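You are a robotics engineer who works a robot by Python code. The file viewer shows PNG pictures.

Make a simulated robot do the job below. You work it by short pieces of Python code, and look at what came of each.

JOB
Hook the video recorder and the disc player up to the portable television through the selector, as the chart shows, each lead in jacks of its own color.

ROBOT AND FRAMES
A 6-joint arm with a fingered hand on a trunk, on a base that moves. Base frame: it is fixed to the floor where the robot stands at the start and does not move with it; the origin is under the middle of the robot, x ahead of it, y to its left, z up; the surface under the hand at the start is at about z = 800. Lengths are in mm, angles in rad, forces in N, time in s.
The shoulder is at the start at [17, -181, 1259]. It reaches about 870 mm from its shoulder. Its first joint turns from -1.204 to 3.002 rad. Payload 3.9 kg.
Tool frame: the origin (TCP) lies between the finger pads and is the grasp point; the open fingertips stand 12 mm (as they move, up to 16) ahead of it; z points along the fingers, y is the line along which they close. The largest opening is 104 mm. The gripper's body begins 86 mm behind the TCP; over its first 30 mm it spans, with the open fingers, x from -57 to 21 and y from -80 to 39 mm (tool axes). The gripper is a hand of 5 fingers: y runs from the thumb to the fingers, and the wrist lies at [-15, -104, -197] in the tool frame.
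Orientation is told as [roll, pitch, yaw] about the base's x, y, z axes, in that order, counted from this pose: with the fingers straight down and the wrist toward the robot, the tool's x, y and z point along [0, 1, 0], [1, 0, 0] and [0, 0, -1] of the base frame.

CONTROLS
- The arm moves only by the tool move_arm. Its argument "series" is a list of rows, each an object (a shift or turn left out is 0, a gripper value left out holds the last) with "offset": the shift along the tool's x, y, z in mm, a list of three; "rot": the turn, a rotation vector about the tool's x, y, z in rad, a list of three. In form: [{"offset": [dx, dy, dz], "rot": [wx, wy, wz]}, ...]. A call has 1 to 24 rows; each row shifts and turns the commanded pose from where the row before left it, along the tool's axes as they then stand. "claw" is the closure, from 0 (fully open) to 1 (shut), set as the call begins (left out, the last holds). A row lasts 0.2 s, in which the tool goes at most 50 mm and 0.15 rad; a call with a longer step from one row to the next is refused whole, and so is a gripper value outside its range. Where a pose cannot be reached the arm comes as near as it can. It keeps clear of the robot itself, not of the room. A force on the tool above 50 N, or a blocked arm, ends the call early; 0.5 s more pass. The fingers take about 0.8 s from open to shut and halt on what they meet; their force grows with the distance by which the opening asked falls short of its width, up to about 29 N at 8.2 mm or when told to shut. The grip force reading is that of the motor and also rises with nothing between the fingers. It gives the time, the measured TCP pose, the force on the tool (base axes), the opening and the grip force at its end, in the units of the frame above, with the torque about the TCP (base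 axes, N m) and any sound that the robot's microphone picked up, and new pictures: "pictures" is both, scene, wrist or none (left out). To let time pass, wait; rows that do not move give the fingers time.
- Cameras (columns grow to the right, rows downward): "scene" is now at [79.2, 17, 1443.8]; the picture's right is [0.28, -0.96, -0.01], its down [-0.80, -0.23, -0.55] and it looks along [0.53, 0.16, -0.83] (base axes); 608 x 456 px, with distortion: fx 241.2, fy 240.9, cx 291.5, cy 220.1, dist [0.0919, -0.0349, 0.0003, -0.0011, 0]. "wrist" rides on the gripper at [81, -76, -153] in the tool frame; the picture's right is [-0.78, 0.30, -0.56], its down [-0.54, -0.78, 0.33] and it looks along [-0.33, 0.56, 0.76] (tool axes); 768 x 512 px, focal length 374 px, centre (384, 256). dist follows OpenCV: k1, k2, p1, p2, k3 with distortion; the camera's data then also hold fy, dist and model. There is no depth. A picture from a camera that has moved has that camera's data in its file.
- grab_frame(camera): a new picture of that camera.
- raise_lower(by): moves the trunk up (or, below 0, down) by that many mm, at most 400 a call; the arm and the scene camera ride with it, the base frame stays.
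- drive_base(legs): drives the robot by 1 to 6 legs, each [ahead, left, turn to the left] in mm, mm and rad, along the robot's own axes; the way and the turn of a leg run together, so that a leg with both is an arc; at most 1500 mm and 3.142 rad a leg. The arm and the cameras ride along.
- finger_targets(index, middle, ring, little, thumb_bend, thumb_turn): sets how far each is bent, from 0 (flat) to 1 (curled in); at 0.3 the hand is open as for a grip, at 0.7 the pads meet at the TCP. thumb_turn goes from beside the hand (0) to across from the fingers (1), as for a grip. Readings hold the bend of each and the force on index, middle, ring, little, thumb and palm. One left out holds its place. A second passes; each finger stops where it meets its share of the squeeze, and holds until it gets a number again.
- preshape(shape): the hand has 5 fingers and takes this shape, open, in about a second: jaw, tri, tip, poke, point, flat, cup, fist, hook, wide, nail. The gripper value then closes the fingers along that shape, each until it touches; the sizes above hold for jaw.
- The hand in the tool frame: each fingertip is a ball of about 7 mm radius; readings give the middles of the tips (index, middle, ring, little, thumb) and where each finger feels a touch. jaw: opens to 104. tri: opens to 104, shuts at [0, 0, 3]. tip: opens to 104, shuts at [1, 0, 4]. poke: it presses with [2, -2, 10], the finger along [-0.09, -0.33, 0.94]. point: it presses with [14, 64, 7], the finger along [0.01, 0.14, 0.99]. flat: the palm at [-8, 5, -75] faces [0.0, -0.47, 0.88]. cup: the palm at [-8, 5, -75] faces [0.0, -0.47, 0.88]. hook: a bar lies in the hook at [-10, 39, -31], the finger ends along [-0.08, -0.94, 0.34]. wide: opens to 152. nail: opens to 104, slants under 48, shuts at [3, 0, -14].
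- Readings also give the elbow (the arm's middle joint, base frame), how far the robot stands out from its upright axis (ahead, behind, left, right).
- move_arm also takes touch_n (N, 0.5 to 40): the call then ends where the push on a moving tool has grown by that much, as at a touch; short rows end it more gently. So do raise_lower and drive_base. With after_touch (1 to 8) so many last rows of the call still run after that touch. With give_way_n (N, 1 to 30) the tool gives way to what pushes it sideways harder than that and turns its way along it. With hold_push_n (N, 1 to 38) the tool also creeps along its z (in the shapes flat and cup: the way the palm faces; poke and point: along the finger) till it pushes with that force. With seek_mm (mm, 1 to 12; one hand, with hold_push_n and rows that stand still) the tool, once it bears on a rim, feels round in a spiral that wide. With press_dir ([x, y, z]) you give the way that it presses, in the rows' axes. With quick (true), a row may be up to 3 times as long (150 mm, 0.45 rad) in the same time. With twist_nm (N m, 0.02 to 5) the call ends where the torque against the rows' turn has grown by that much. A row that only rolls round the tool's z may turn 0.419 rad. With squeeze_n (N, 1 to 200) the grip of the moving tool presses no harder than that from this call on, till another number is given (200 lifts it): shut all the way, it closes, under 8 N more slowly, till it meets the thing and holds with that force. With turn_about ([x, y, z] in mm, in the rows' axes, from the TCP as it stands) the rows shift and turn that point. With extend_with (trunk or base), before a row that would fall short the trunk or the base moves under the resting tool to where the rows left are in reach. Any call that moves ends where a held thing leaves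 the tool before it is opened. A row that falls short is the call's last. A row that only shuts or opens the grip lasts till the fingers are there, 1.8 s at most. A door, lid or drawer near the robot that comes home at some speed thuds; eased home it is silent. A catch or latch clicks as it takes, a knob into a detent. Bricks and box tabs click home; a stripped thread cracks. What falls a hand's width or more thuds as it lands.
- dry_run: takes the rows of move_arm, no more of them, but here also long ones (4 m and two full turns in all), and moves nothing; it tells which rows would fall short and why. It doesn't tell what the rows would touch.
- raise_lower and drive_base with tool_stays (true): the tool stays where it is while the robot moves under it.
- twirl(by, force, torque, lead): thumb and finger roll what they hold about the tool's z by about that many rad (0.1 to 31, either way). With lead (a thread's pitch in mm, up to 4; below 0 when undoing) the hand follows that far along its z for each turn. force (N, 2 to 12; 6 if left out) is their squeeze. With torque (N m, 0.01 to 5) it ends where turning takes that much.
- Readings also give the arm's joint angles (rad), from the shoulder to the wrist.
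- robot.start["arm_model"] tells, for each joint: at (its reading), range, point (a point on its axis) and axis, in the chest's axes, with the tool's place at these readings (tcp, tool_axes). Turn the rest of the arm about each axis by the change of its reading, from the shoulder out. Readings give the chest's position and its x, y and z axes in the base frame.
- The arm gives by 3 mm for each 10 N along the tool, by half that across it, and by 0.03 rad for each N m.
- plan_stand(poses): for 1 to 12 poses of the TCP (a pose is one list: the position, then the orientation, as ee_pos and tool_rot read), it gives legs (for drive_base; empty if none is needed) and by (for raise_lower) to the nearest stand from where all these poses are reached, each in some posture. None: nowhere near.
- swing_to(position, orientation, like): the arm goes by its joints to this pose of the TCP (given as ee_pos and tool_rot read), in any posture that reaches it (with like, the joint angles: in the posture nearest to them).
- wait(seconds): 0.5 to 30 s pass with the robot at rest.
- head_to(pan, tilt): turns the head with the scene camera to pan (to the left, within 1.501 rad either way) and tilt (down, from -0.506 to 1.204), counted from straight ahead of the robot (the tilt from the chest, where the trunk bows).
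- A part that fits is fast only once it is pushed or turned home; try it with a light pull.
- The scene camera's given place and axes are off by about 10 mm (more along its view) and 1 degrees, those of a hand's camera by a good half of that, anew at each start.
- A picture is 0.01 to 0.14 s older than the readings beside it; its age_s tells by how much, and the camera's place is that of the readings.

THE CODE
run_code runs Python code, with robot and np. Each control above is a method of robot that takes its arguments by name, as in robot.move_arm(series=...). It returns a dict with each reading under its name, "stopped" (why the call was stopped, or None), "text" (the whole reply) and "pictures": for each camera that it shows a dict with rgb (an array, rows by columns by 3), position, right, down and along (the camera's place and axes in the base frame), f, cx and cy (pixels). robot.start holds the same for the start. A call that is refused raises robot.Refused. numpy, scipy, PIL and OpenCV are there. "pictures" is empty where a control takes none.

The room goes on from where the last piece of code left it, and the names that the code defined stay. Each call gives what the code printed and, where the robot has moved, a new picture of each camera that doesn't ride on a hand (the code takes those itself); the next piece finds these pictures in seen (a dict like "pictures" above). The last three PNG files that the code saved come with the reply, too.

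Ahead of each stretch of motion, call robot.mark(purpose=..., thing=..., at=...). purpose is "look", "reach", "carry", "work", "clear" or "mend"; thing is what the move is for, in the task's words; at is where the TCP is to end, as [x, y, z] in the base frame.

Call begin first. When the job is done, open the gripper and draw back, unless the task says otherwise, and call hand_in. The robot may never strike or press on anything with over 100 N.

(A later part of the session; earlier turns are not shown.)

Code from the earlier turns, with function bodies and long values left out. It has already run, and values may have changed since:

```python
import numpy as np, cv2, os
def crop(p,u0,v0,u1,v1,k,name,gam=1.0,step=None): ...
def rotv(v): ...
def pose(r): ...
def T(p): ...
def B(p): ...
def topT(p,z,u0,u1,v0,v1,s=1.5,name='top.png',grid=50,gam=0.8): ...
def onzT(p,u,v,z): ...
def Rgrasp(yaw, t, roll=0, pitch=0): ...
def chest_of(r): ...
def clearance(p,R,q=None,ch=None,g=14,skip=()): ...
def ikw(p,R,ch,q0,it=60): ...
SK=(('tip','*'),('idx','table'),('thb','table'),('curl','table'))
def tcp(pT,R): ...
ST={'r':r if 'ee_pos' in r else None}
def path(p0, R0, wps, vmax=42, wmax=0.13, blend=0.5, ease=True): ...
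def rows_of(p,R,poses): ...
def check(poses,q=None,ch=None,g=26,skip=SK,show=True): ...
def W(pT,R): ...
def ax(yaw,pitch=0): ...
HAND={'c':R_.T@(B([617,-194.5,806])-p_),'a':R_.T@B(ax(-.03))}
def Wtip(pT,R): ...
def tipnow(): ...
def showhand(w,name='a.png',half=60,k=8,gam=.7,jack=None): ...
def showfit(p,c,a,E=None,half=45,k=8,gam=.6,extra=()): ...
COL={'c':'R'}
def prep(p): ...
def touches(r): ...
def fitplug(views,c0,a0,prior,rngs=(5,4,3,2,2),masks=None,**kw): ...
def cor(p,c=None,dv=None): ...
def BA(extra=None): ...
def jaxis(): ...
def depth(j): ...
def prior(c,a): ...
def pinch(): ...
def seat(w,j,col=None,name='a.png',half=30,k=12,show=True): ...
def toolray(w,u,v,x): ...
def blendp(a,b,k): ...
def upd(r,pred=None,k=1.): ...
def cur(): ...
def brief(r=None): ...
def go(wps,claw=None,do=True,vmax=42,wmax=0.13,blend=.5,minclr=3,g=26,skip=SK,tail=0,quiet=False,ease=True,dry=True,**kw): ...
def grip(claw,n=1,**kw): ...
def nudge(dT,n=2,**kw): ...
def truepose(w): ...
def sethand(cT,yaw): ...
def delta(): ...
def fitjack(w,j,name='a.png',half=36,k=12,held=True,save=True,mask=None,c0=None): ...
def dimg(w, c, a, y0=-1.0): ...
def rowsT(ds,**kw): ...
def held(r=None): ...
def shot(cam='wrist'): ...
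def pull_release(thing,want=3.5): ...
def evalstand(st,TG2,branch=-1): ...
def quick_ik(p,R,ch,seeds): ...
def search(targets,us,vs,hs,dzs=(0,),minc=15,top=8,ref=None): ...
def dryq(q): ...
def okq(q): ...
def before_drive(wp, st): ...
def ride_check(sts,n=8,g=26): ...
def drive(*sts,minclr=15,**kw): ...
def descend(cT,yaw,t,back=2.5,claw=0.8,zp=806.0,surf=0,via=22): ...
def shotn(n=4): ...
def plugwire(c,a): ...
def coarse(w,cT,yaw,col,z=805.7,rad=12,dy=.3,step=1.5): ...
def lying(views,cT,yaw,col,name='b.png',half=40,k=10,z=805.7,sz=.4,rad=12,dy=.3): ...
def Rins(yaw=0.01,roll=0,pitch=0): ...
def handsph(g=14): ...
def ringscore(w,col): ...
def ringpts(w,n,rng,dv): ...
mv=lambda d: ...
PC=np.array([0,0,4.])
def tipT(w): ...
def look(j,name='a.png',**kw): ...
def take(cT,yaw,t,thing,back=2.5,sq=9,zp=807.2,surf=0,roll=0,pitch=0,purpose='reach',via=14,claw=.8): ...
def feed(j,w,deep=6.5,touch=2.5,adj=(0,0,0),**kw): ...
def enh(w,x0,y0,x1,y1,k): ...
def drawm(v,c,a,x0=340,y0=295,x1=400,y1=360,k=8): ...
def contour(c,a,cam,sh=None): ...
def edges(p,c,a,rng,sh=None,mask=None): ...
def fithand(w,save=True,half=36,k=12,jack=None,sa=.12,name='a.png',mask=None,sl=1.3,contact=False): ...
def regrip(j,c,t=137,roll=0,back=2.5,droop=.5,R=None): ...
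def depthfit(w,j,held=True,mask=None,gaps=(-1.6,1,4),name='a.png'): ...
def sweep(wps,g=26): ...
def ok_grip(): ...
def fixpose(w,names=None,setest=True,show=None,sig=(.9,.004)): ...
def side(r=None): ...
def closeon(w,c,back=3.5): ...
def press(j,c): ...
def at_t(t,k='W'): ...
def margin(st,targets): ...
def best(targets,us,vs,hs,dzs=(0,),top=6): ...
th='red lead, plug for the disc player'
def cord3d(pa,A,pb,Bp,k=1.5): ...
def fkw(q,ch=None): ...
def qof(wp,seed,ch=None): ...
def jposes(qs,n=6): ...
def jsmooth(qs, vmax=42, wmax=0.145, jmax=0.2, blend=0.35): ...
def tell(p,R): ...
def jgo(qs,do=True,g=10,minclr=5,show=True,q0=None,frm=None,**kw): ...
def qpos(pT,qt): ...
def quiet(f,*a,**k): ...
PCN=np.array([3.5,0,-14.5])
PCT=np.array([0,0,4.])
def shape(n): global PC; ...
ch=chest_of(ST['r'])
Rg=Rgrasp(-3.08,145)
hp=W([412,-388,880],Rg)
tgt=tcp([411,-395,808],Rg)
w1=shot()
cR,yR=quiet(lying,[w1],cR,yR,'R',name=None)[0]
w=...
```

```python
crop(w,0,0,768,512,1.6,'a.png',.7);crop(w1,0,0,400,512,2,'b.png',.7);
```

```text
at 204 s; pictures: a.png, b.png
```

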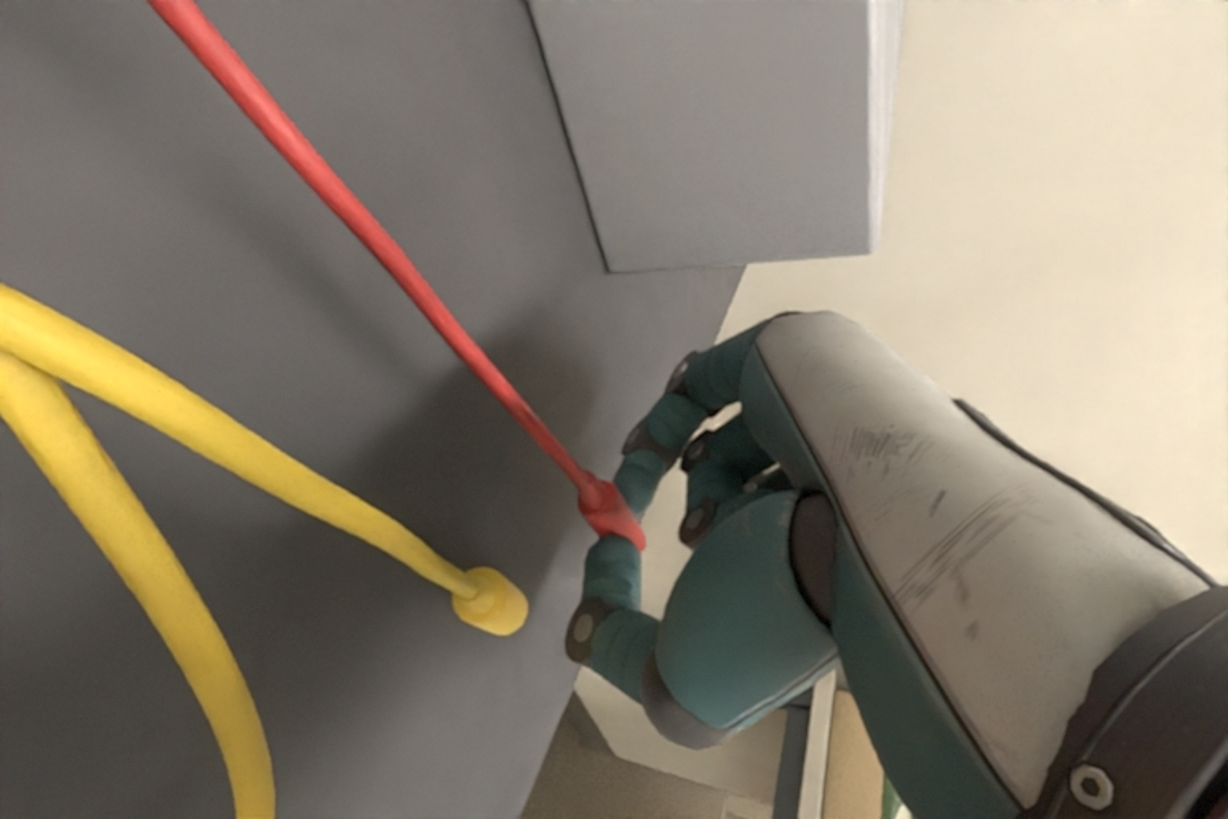

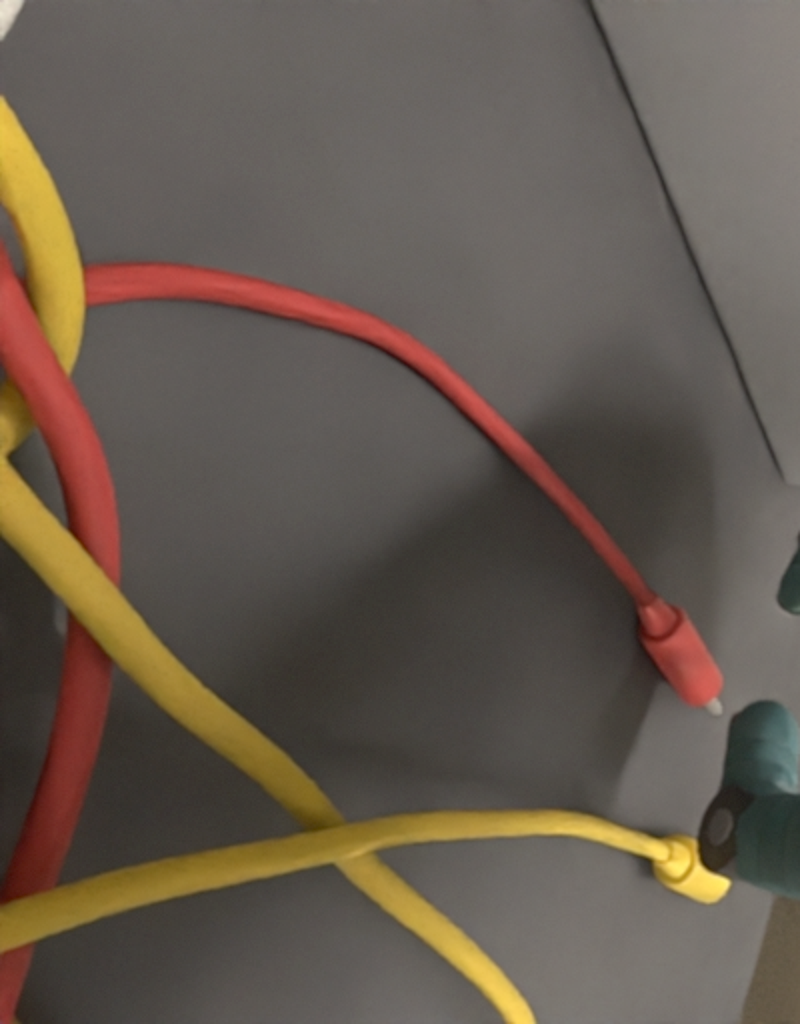

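```python
go([W([285,-470,826],Rgrasp(-2.68,145))],vmax=12,g=10,tail=2,touch_n=3.5)
print(ST['r'].get('mean force'))
w=shot();fithand(w,sl=2.5);s=shot('scene');topT(s,808,330,720,-500,-20,2.5,'b.png');
```

```text
rows 10 ik err 0.0 jump 0.04 q end [ 0.11  0.21  0.    1.58 -0.65 -1.71  0.71] [(27.0, 'idx', 'disc', 4), (58.0, 'palm', 'table', 0), (139.0, 'hub', 'chart', 0), (205.0, 'hub', 'rec', 9)]
t 208.1 | pinch [ 290.7 -462.   825. ] F [ 0.2 -1.2  0.7] gap 0.0 grip 7.2 ff [0.0, 0.1, 0.0, 0.1, 0.0, 0.0] q [ 0.15  0.17  1.55 -0.7  -1.74  0.72]
   >> stopped in row 10: the held thing left the tool; the commanded pose is now the measured one
   miss [ 5.5  8.4 -0.9]
None
in hand c [ 6.1 -1.1 -9.2] a [-0.84   0.171  0.515] out,ahead (5.8, 0.3) | yaw,pitch [-145.6    3.6] n [0, 0, 0, 0, 5]
at 208 s; pictures: scene, a.png, b.png
```

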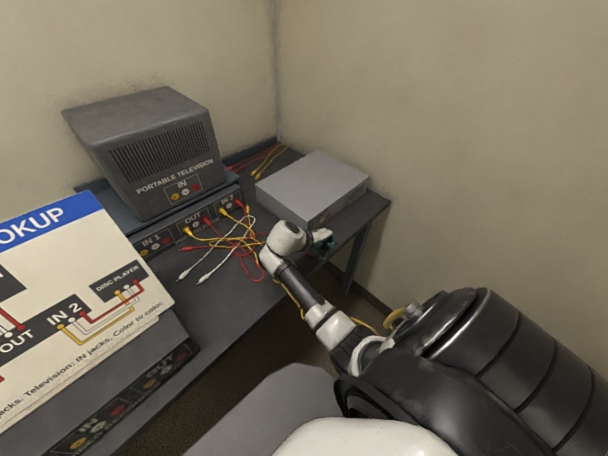

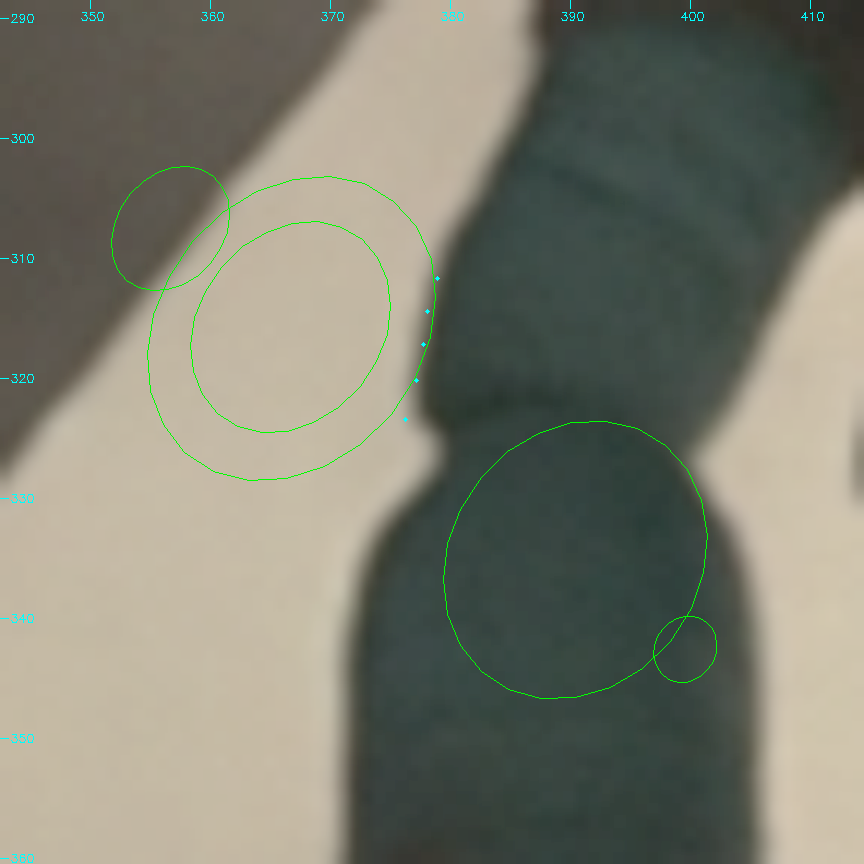

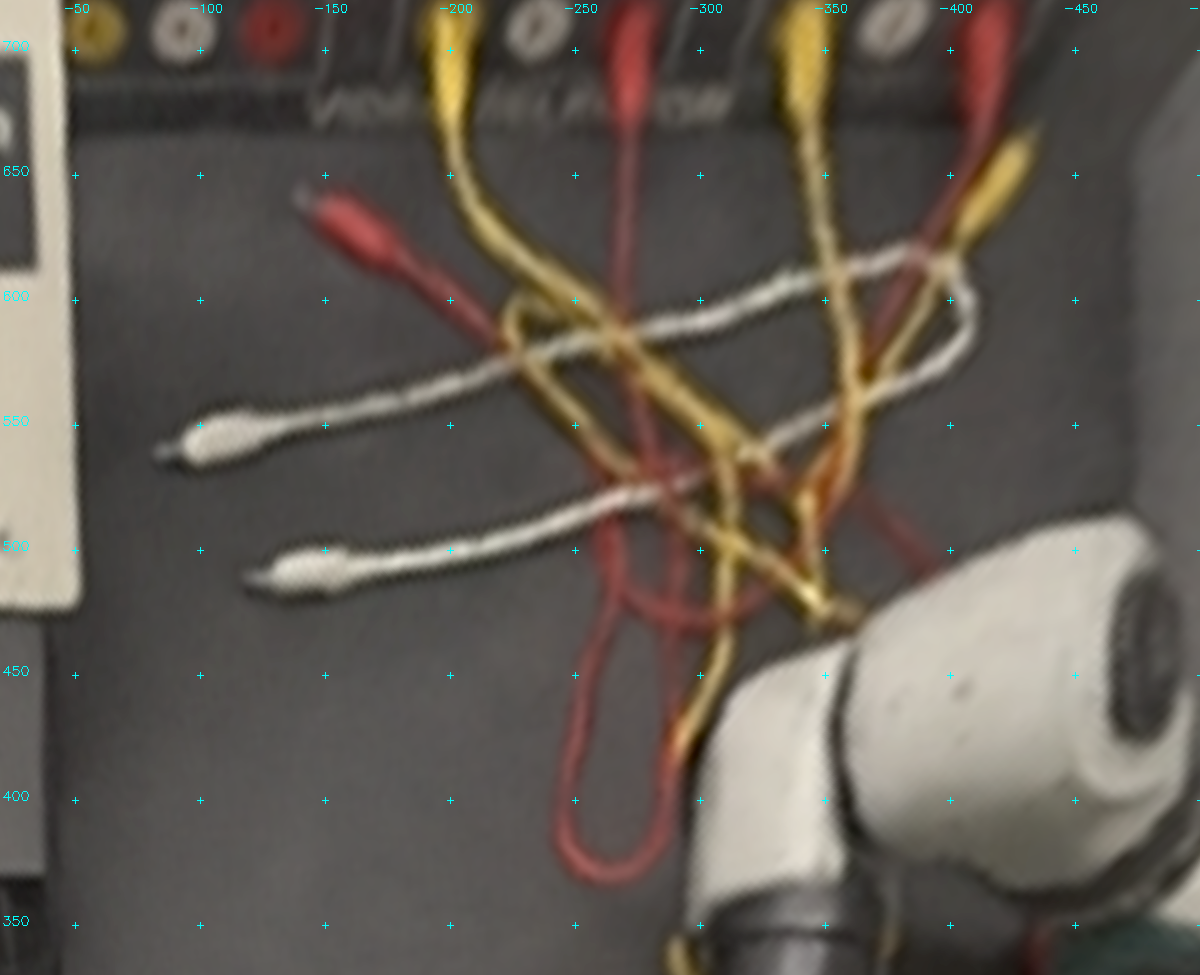

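```python
w=shot();crop(w,0,0,768,512,1.5,'a.png',.7);crop(s,170,195,290,295,9,'b.png',.75);
```

```text
at 208 s; pictures: a.png, b.png
```

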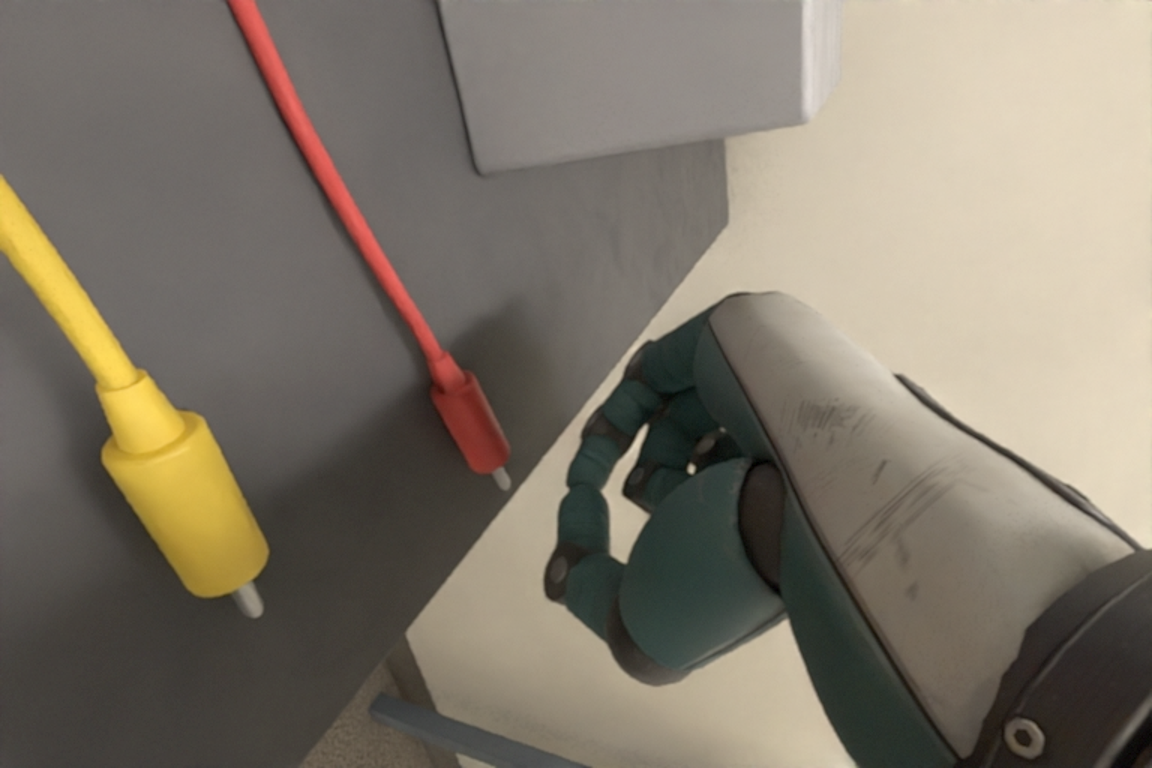

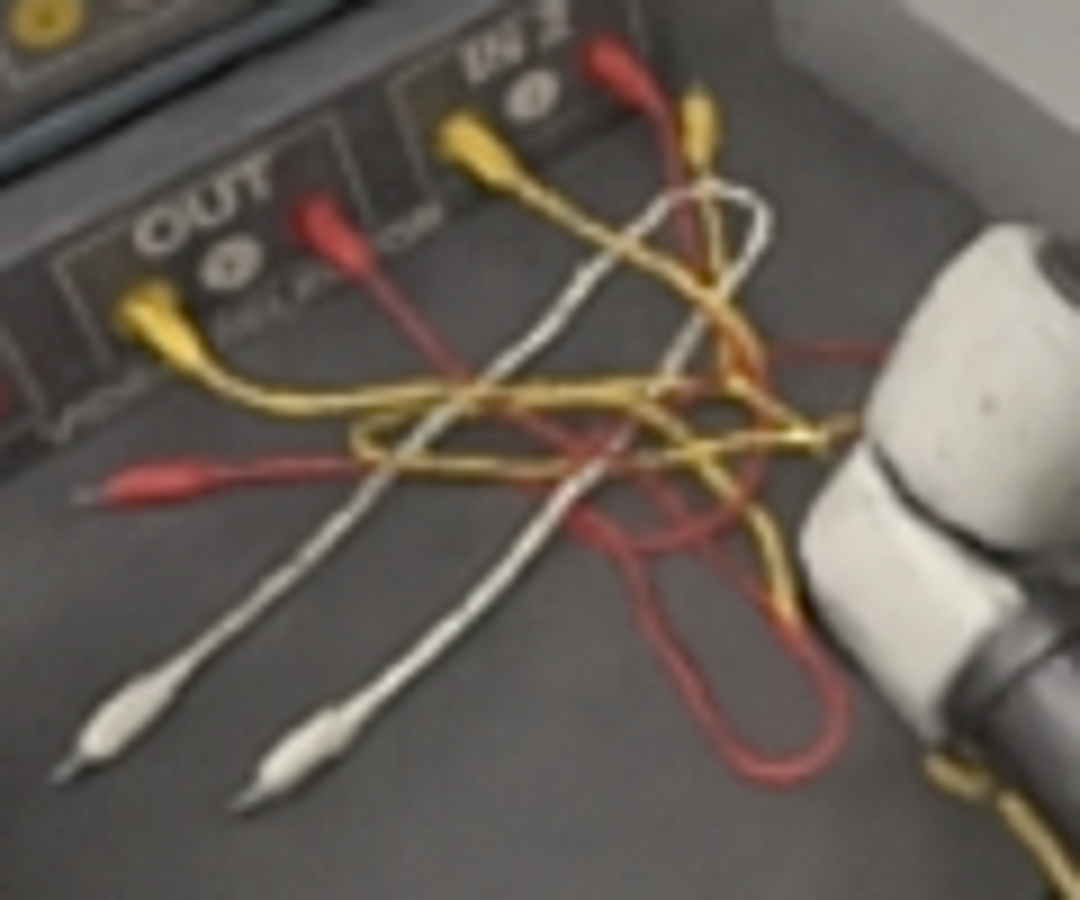

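```python
ST['est']=pose(ST['r'])
p,R=pose(ST['r']);cw=cor(w);CAMP=R.T@(cw['position']-p);CAMR=R.T@np.stack([cw['right'],cw['down'],cw['along']],1);print(CAMP.round(1))
def campose(pT,dist,az,px=(260,200),tilt=0,taz=0):
    # tool pose whose camera sees pT at pixel px from dist, looking (nearly) straight down; az = bench yaw of the picture's right
    d=np.array([(px[0]-384)/374,(px[1]-256)/374,1.]);d/=np.linalg.norm(d)
    rt=B(ax(az));al=np.array([0,0,-1.]);M=np.stack([rt,np.cross(al,rt),al],1)
    k=np.cross(M@d,al);M=rotv(k/np.linalg.norm(k)*np.arcsin(np.linalg.norm(k)))@M
    M=rotv(B(ax(taz+np.pi/2))*np.radians(-tilt))@M
    R=M@CAMR.T;return (B(pT)-M@d*dist-R@CAMP,R)
q0=np.array(ST['r']['joint angles']);ch=chest_of(ST['r'])
for az in np.arange(-3.14,3.2,.52):
    wp=campose([530,-305,810],215,az);q,e=ikw(*wp,ch,q0,it=200);print(round(az,2),T(wp[0]+wp[1]@PC).round(0),q[[0,1,3,4,5,6]].round(2),round(e),clearance(*wp,q,ch,10,SK)[:2])
```

```text
[  81.6  -75.  -156.9]
-3.14 [ 473. -249.  865.] [ 0.55 -0.11  1.42 -0.16 -1.98  2.07] 0 [(74.0, 'hub', 'chart'), (87.0, 'palm', 'table')]
-2.62 [ 452. -284.  865.] [ 0.51  0.01  1.49 -0.06 -1.98  1.52] 0 [(87.0, 'palm', 'table'), (122.0, 'hub', 'chart')]
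-2.1 [ 453. -326.  865.] [ 0.55  0.13  1.41  0.06 -1.91  0.99] 0 [(70.0, 'palm', 'disc'), (87.0, 'palm', 'table')]
-1.58 [ 473. -361.  865.] [ 0.68  0.19  1.18  0.12 -1.79  0.43] 0 [(35.0, 'palm', 'disc'), (87.0, 'palm', 'table')]
-1.06 [ 509. -382.  865.] [ 0.91  0.18  0.79  0.12 -1.61 -0.13] 0 [(33.0, 'palm', 'disc'), (87.0, 'palm', 'table')]
-0.54 [ 550. -383.  865.] [ 1.3   0.13  0.03  0.08 -1.25 -0.69] 19 [(39.0, 'palm', 'sel'), (53.0, 'curl', 'disc')]
-0.02 [ 586. -363.  865.] [ 1.27  0.08  0.12  0.08 -1.33 -1.15] 48 [(4.0, 'palm', 'sel'), (30.0, 'palm', 'shelf')]
0.5 [ 607. -327.  865.] [ 1.09  0.01  0.51  0.07 -1.55 -1.58] 49 [(1.0, 'palm', 'sel'), (27.0, 'palm', 'shelf')]
1.02 [ 608. -286.  865.] [ 1.12 -0.06  0.43  0.03 -1.54 -2.03] 38 [(21.0, 'curl', 'sel'), (42.0, 'wrist', 'tv')]
1.54 [ 588. -250.  865.] [ 1.08 -0.13  0.47 -0.02 -1.58  3.  ] 161 [(56.0, 'thb', 'sel'), (67.0, 'fore', 'chart')]
2.06 [ 553. -228.  865.] [ 0.85 -0.17  0.89 -0.1  -1.79  3.  ] 54 [(47.0, 'hub', 'chart'), (87.0, 'palm', 'table')]
2.58 [ 512. -227.  865.] [ 0.67 -0.18  1.21 -0.17 -1.92  2.69] 0 [(39.0, 'hub', 'chart'), (87.0, 'palm', 'table')]
3.1 [ 475. -246.  865.] [ 0.55 -0.12  1.41 -0.17 -1.98  2.11] 0 [(70.0, 'hub', 'chart'), (87.0, 'palm', 'table')]
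at 208 s; pictures: none, as the robot has not moved
```

```python
wp=campose([530,-305,810],215,-1.75,tilt=12,taz=0)
robot.mark(purpose='look',thing='tangle of leads',at=wp[0].tolist())
p0,R0=cur()
go([(p0+B([25,10,40]),R0),wp],g=6,wmax=.148,claw=.79,tail=2)
wt=shot();crop(wt,0,0,560,440,2.4,'a.png',.7);topT(wt,812,400,660,-440,-180,4.5,'b.png',gam=.7);
```

```text
rows 9 ik err 0.0 jump 0.15 q end [ 0.44  0.22  0.    1.52  0.19 -1.67  0.67] [(21.0, 'curl', 'disc', 2), (73.0, 'palm', 'table', 8), (171.0, 'idx', 'sel', 8), (178.0, 'hub', 'chart', 2)]
t 210.7 | pinch [ 454.9 -350.3  850.1] F [-1.2  0.4  0. ] gap 21.1 grip 0.0 ff [0.0, 0.1, 0.1, 0.1, 0.0, 0.1] q [ 0.44  0.2   1.52  0.17 -1.67  0.67]
at 211 s; pictures: scene, a.png, b.png
```

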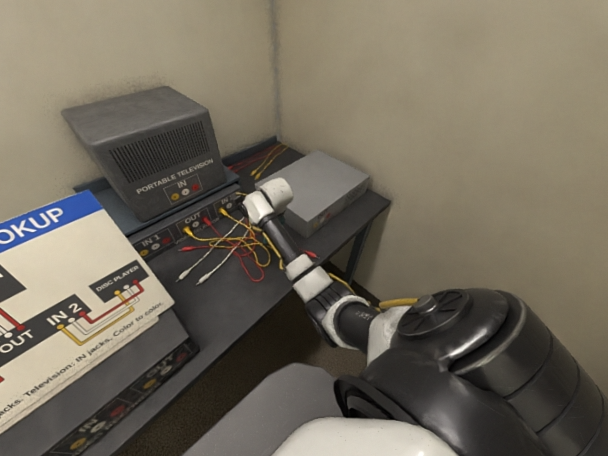

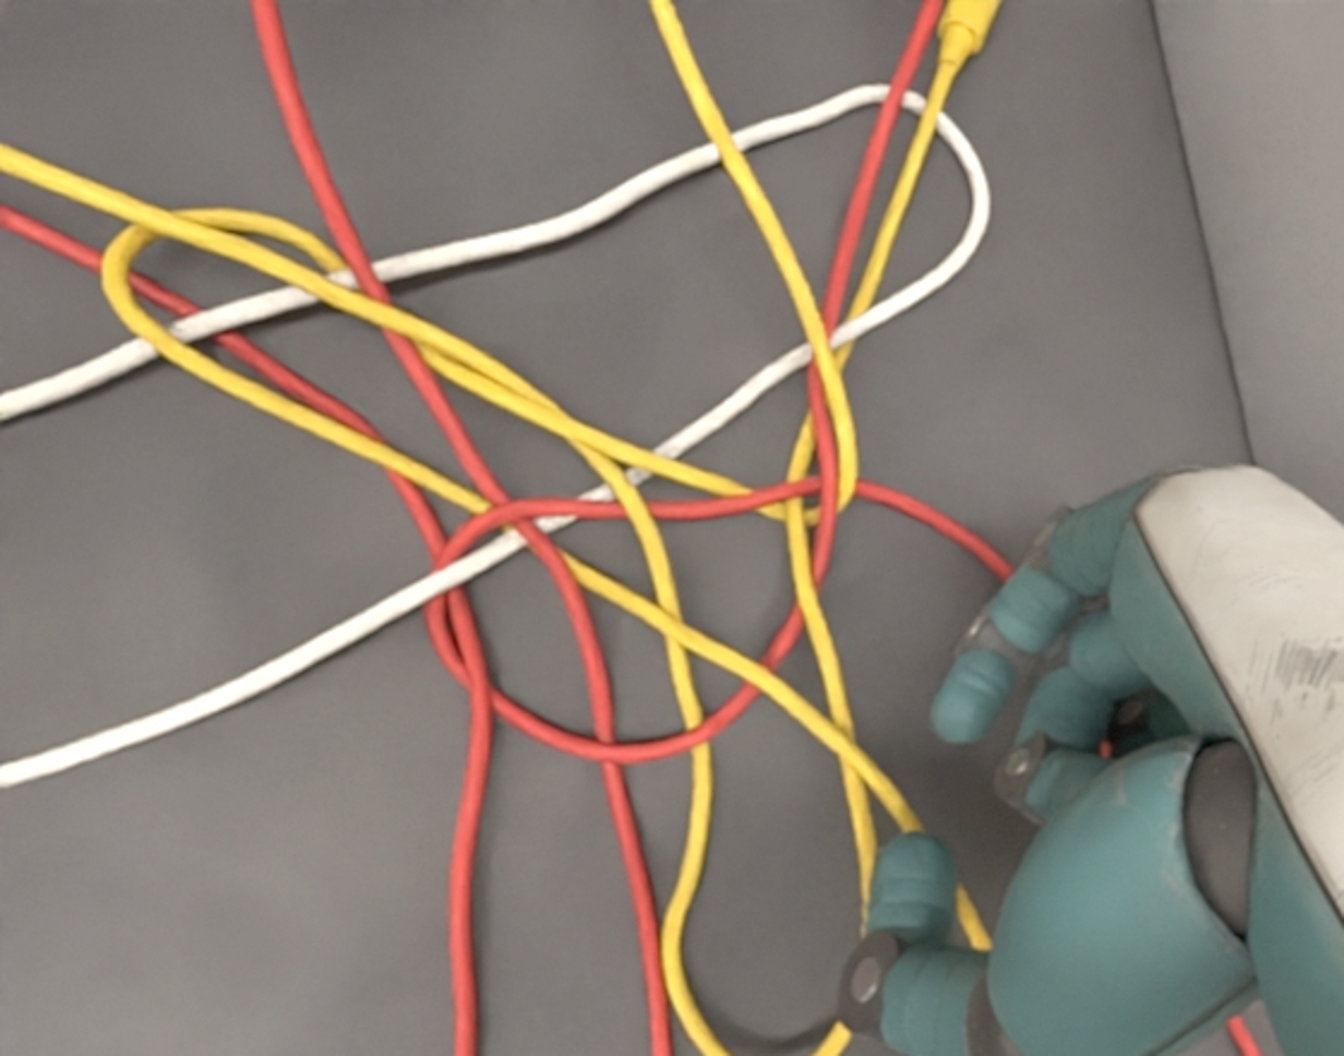

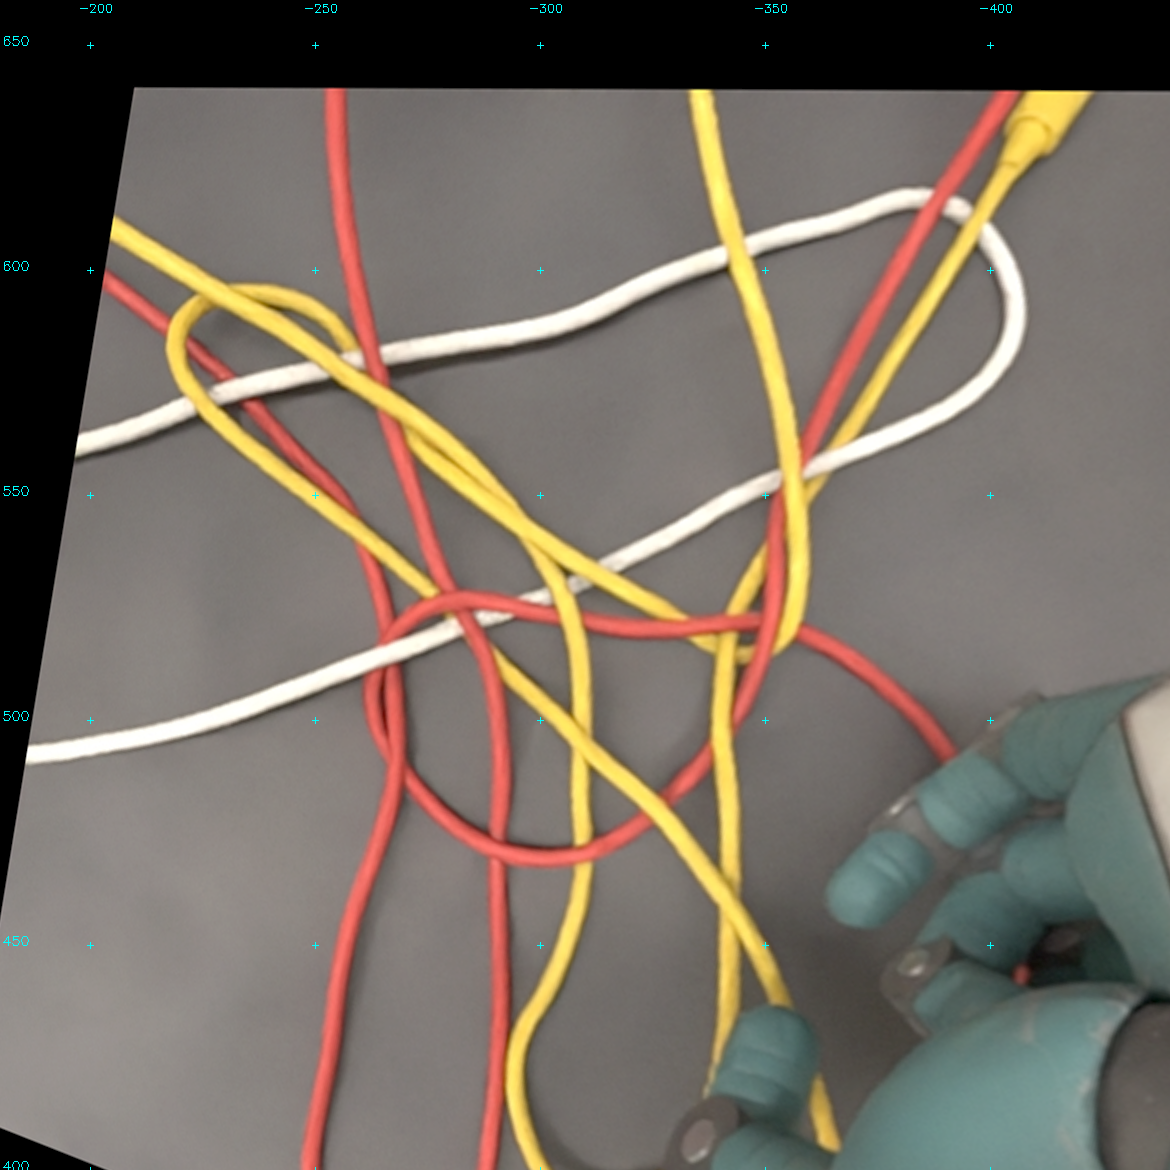

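```python
cR,yR=lying([w],onzT(w,315,282,806),-2.75,'R',name=None,dy=.4)
cY,yY=lying([w],onzT(w,125,335,806),-3.0,'Y',name=None,dy=.4)
Rg=Rgrasp(yR,147)
robot.mark(purpose='mend',thing=th,at=tcp([cR[0],cR[1],808],Rg).tolist())
go([W([400,-400,856],Rgrasp(-2.45,158)),W(np.r_[cR[:2]-5*ax(yR)[:2],834],Rg)],g=22,wmax=.148,tail=1)
w1=shot();cR,yR=lying([w1],cR,yR,'R');crop(w1,0,0,768,512,1.5,'a.png',.8);
```

```text
lying [ 324.9 -440.5  805.8] yaw -2.904 pitch 0.02 n [54]
lying [ 349.9 -371.3  807.1] yaw -3.067 pitch -0.123 n [50]
rows 10 ik err 0.0 jump 0.17 q end [ 0.32  0.11  0.    1.37 -0.72 -1.84  0.87] [(13.0, 'idx', 'disc', 7), (68.0, 'palm', 'table', 9), (144.0, 'hub', 'chart', 5), (176.0, 'idx', 'sel', 0)]
t 213.1 | pinch [ 330.3 -438.8  834.5] F [0.4 0.1 0.2] gap 21.1 grip 0.1 ff [0.0, 0.0, 0.0, 0.0, 0.1, 0.0] q [ 0.32  0.11  1.37 -0.74 -1.85  0.86]
lying [ 325.2 -439.3  805.9] yaw -2.877 pitch 0.02 n [48]
at 213 s; pictures: scene, b.png, a.png
```

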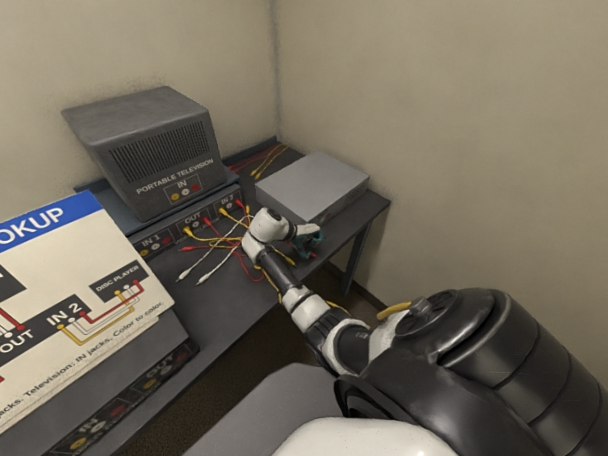

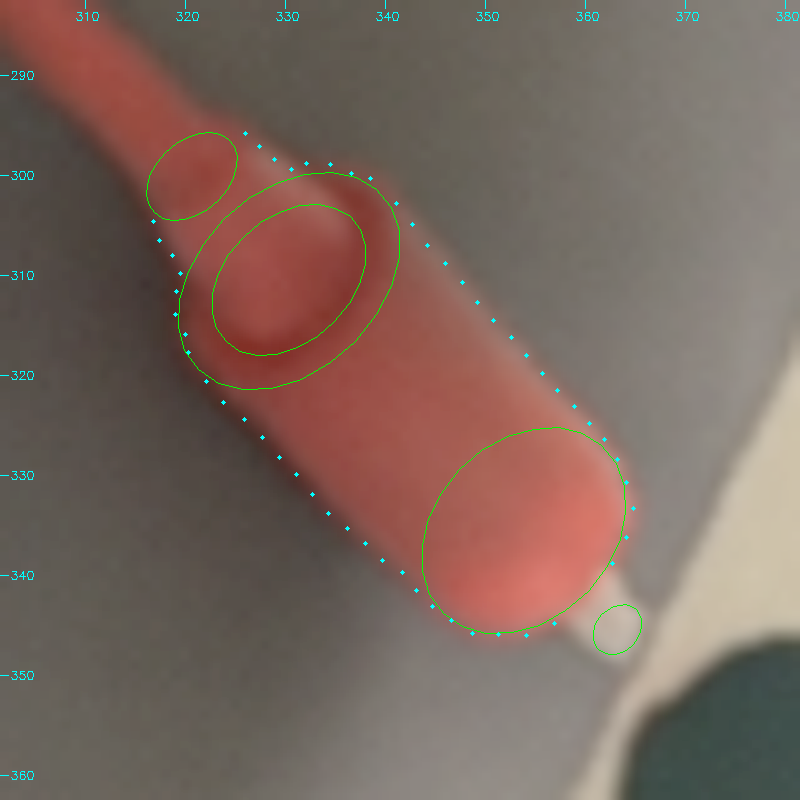

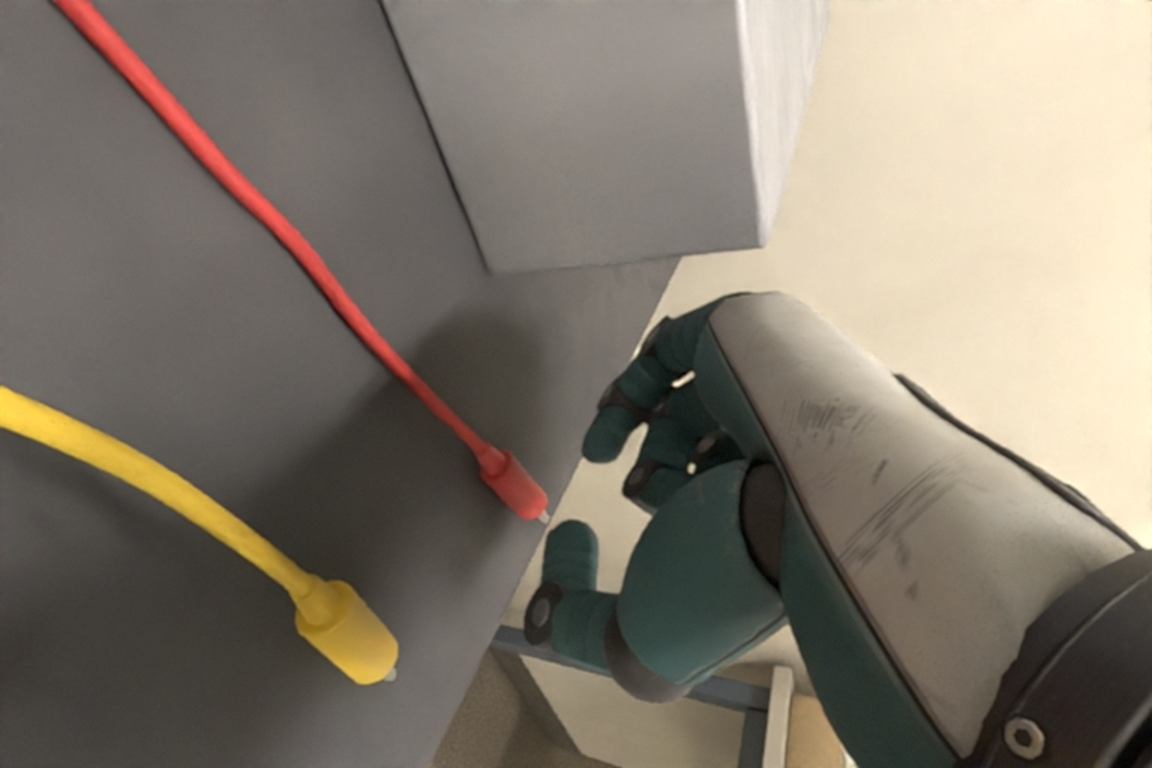

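```python
print('edge',onzT(w1,363,351,799.5).round(0),onzT(w1,454,172,799.5).round(0),onzT(w1,290,505,799.5).round(0),'disc corner',onzT(w1,327,182,799.5).round(0))
ST['est']=pose(ST['r'])
take(cR,yR,147,th,back=20,sq=16,zp=807,claw=.79,purpose='mend')
def drag(wps,push=1.5,vmax=14,g=6,**kw):
    p,R=cur();ps=path(p,R,wps,vmax=vmax,wmax=.1);e,c,q=check(ps,g=g,show=False);assert e<3 and c>5,(e,c)
    rows=rows_of(p,R,ps)+[{'offset':[0,0,0]}]*2
    r=upd(robot.move_arm(series=rows,hold_push_n=push,press_dir=(R.T@[0,0,-1.]).tolist(),**kw));brief()
    F=T(r.get('mean force') or r['force']);print('   pull',F.round(1),round(float(np.linalg.norm(F[:2])),1));return np.linalg.norm(F[:2])
z0=pinch()[2]
robot.mark(purpose='carry',thing=th+', drawn out of the tangle',at=tcp([306,-625,808],Rgrasp(-1.95,147)).tolist())
f=drag([W([312,-470,z0],Rgrasp(-2.62,147))])
w=shot();crop(w,260,230,460,400,5,'a.png',.75)
if f<8 and ST['r']['finger_gap']>.5:
    f=drag([W([307,-520,pinch()[2]],Rgrasp(-2.48,147))]);w=shot();crop(w,0,0,768,512,1.5,'b.png',.75)
```

```text
edge [ 288. -451.  800.] [ 289. -687.  800.] [ 285. -368.  800.] disc corner [ 385. -479.  800.]
t 214.1 | pinch [ 344.6 -434.3  808.2] F [-1.   0.1  4.1] gap 21.5 grip 0.2 ff [2.5, 0.0, 0.0, 0.0, 0.9, 0.0] q [ 0.35  0.08  1.25 -0.75 -1.76  0.91]
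   >> touch: [[5.3, 13.3, -5.7], -, -, -, [7.9, -14.0, -7.7]]
t 215.3 | pinch [ 345. -435.  808.] F [0.2 0.5 3.7] gap 8.0 grip 16.5 ff [10.1, 0.1, 0.0, 0.0, 9.5, 0.1] q [ 0.35  0.08  1.25 -0.75 -1.76  0.92]
   >> touch: [[-0.1, 3.3, -7.9], -, -, -, [-0.1, -7.8, -7.6]]
hand [-11.4  -0.6  -0.7] [-0.84 -0.    0.54] (3.5, 20.0)
t 217.3 | pinch [ 313.7 -469.9  807.5] F [2.9 2.1 1.1] gap 2.1 grip 16.0 ff [11.0, 0.0, 0.0, 0.0, 10.6, 0.0] q [ 0.16  0.18  1.49 -0.66 -1.61  0.71]
   >> touch: [[2.4, 2.0, -16.7], -, -, -, [1.2, -4.0, -17.6]]
   pull [3.6 1.9 0.1] 4.1
t 219.2 | pinch [ 305.4 -518.6  805.9] F [3.3 1.9 2.4] gap 1.8 grip 16.1 ff [12.2, 0.1, 0.0, 0.1, 10.6, 0.0] q [ 0.09  0.33  1.54 -0.5  -1.49  0.64]
   >> touch: [[2.8, 2.6, -15.6], -, -, -, [1.1, -4.7, -18.4]]
   pull [2.5 2.1 1.8] 3.3
at 219 s; pictures: scene, a.png, b.png
```

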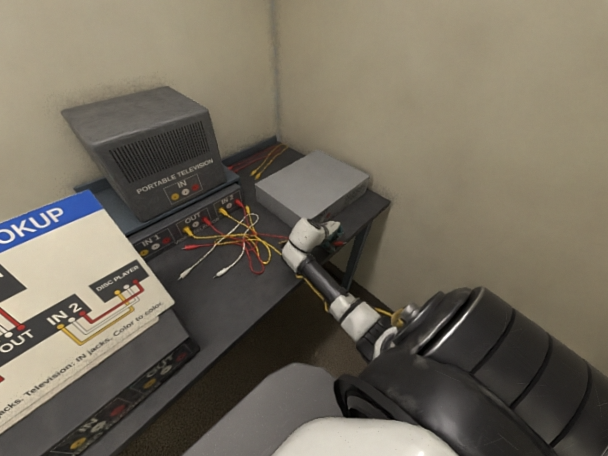

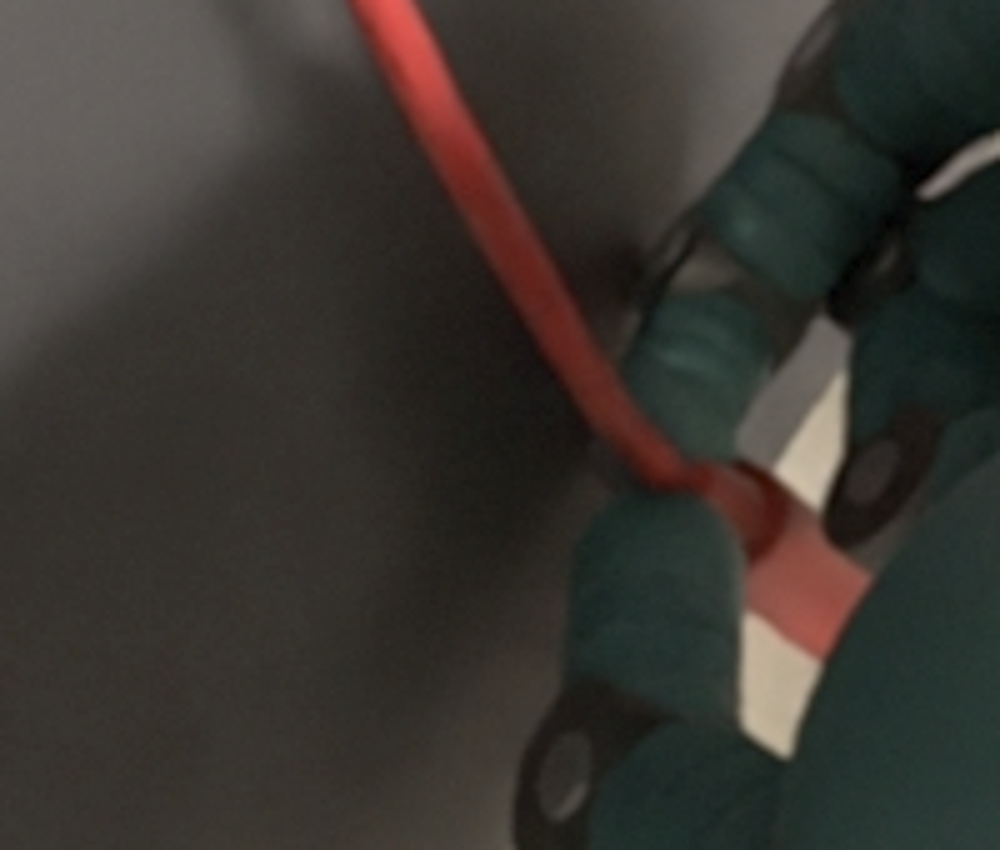

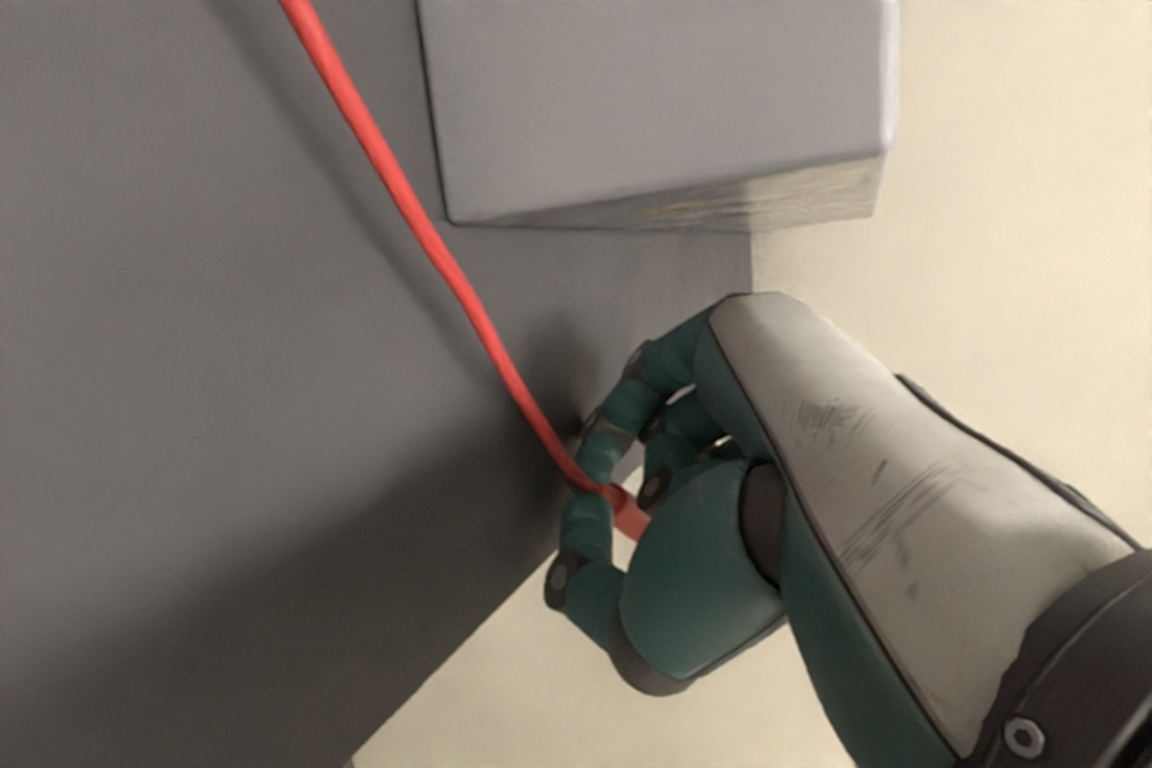

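```python
f=drag([W([305,-562,pinch()[2]],Rgrasp(-2.33,147))])
if f<8: f=drag([W([305,-603,pinch()[2]],Rgrasp(-2.15,147))])
w=shot();crop(w,0,0,768,512,1.5,'a.png',.75);s=shot('scene');topT(s,810,280,720,-650,-50,2.2,'b.png');
```

```text
t 221.2 | pinch [ 305.3 -563.1  807.5] F [2.2 1.8 1.9] gap 1.9 grip 15.9 ff [11.9, 0.0, 0.1, 0.0, 10.5, 0.1] q [ 0.03  0.46  1.53 -0.36 -1.34  0.57]
   >> touch: [[3.3, 2.3, -16.0], -, -, -, [0.9, -3.9, -17.8]]
   pull [1.9 2.7 1.6] 3.3
t 222.9 | pinch [ 304.2 -603.   808. ] F [2.7 4.  1.5] gap 2.2 grip 16.5 ff [11.4, 0.0, 0.1, 0.1, 10.5, 0.0] q [-0.03  0.59  1.52 -0.22 -1.15  0.49]
   >> touch: [[2.7, 2.3, -16.2], -, -, -, [1.2, -4.1, -18.2]]
   pull [2.3 3.9 0.8] 4.5
at 224 s; pictures: scene, a.png, b.png
```

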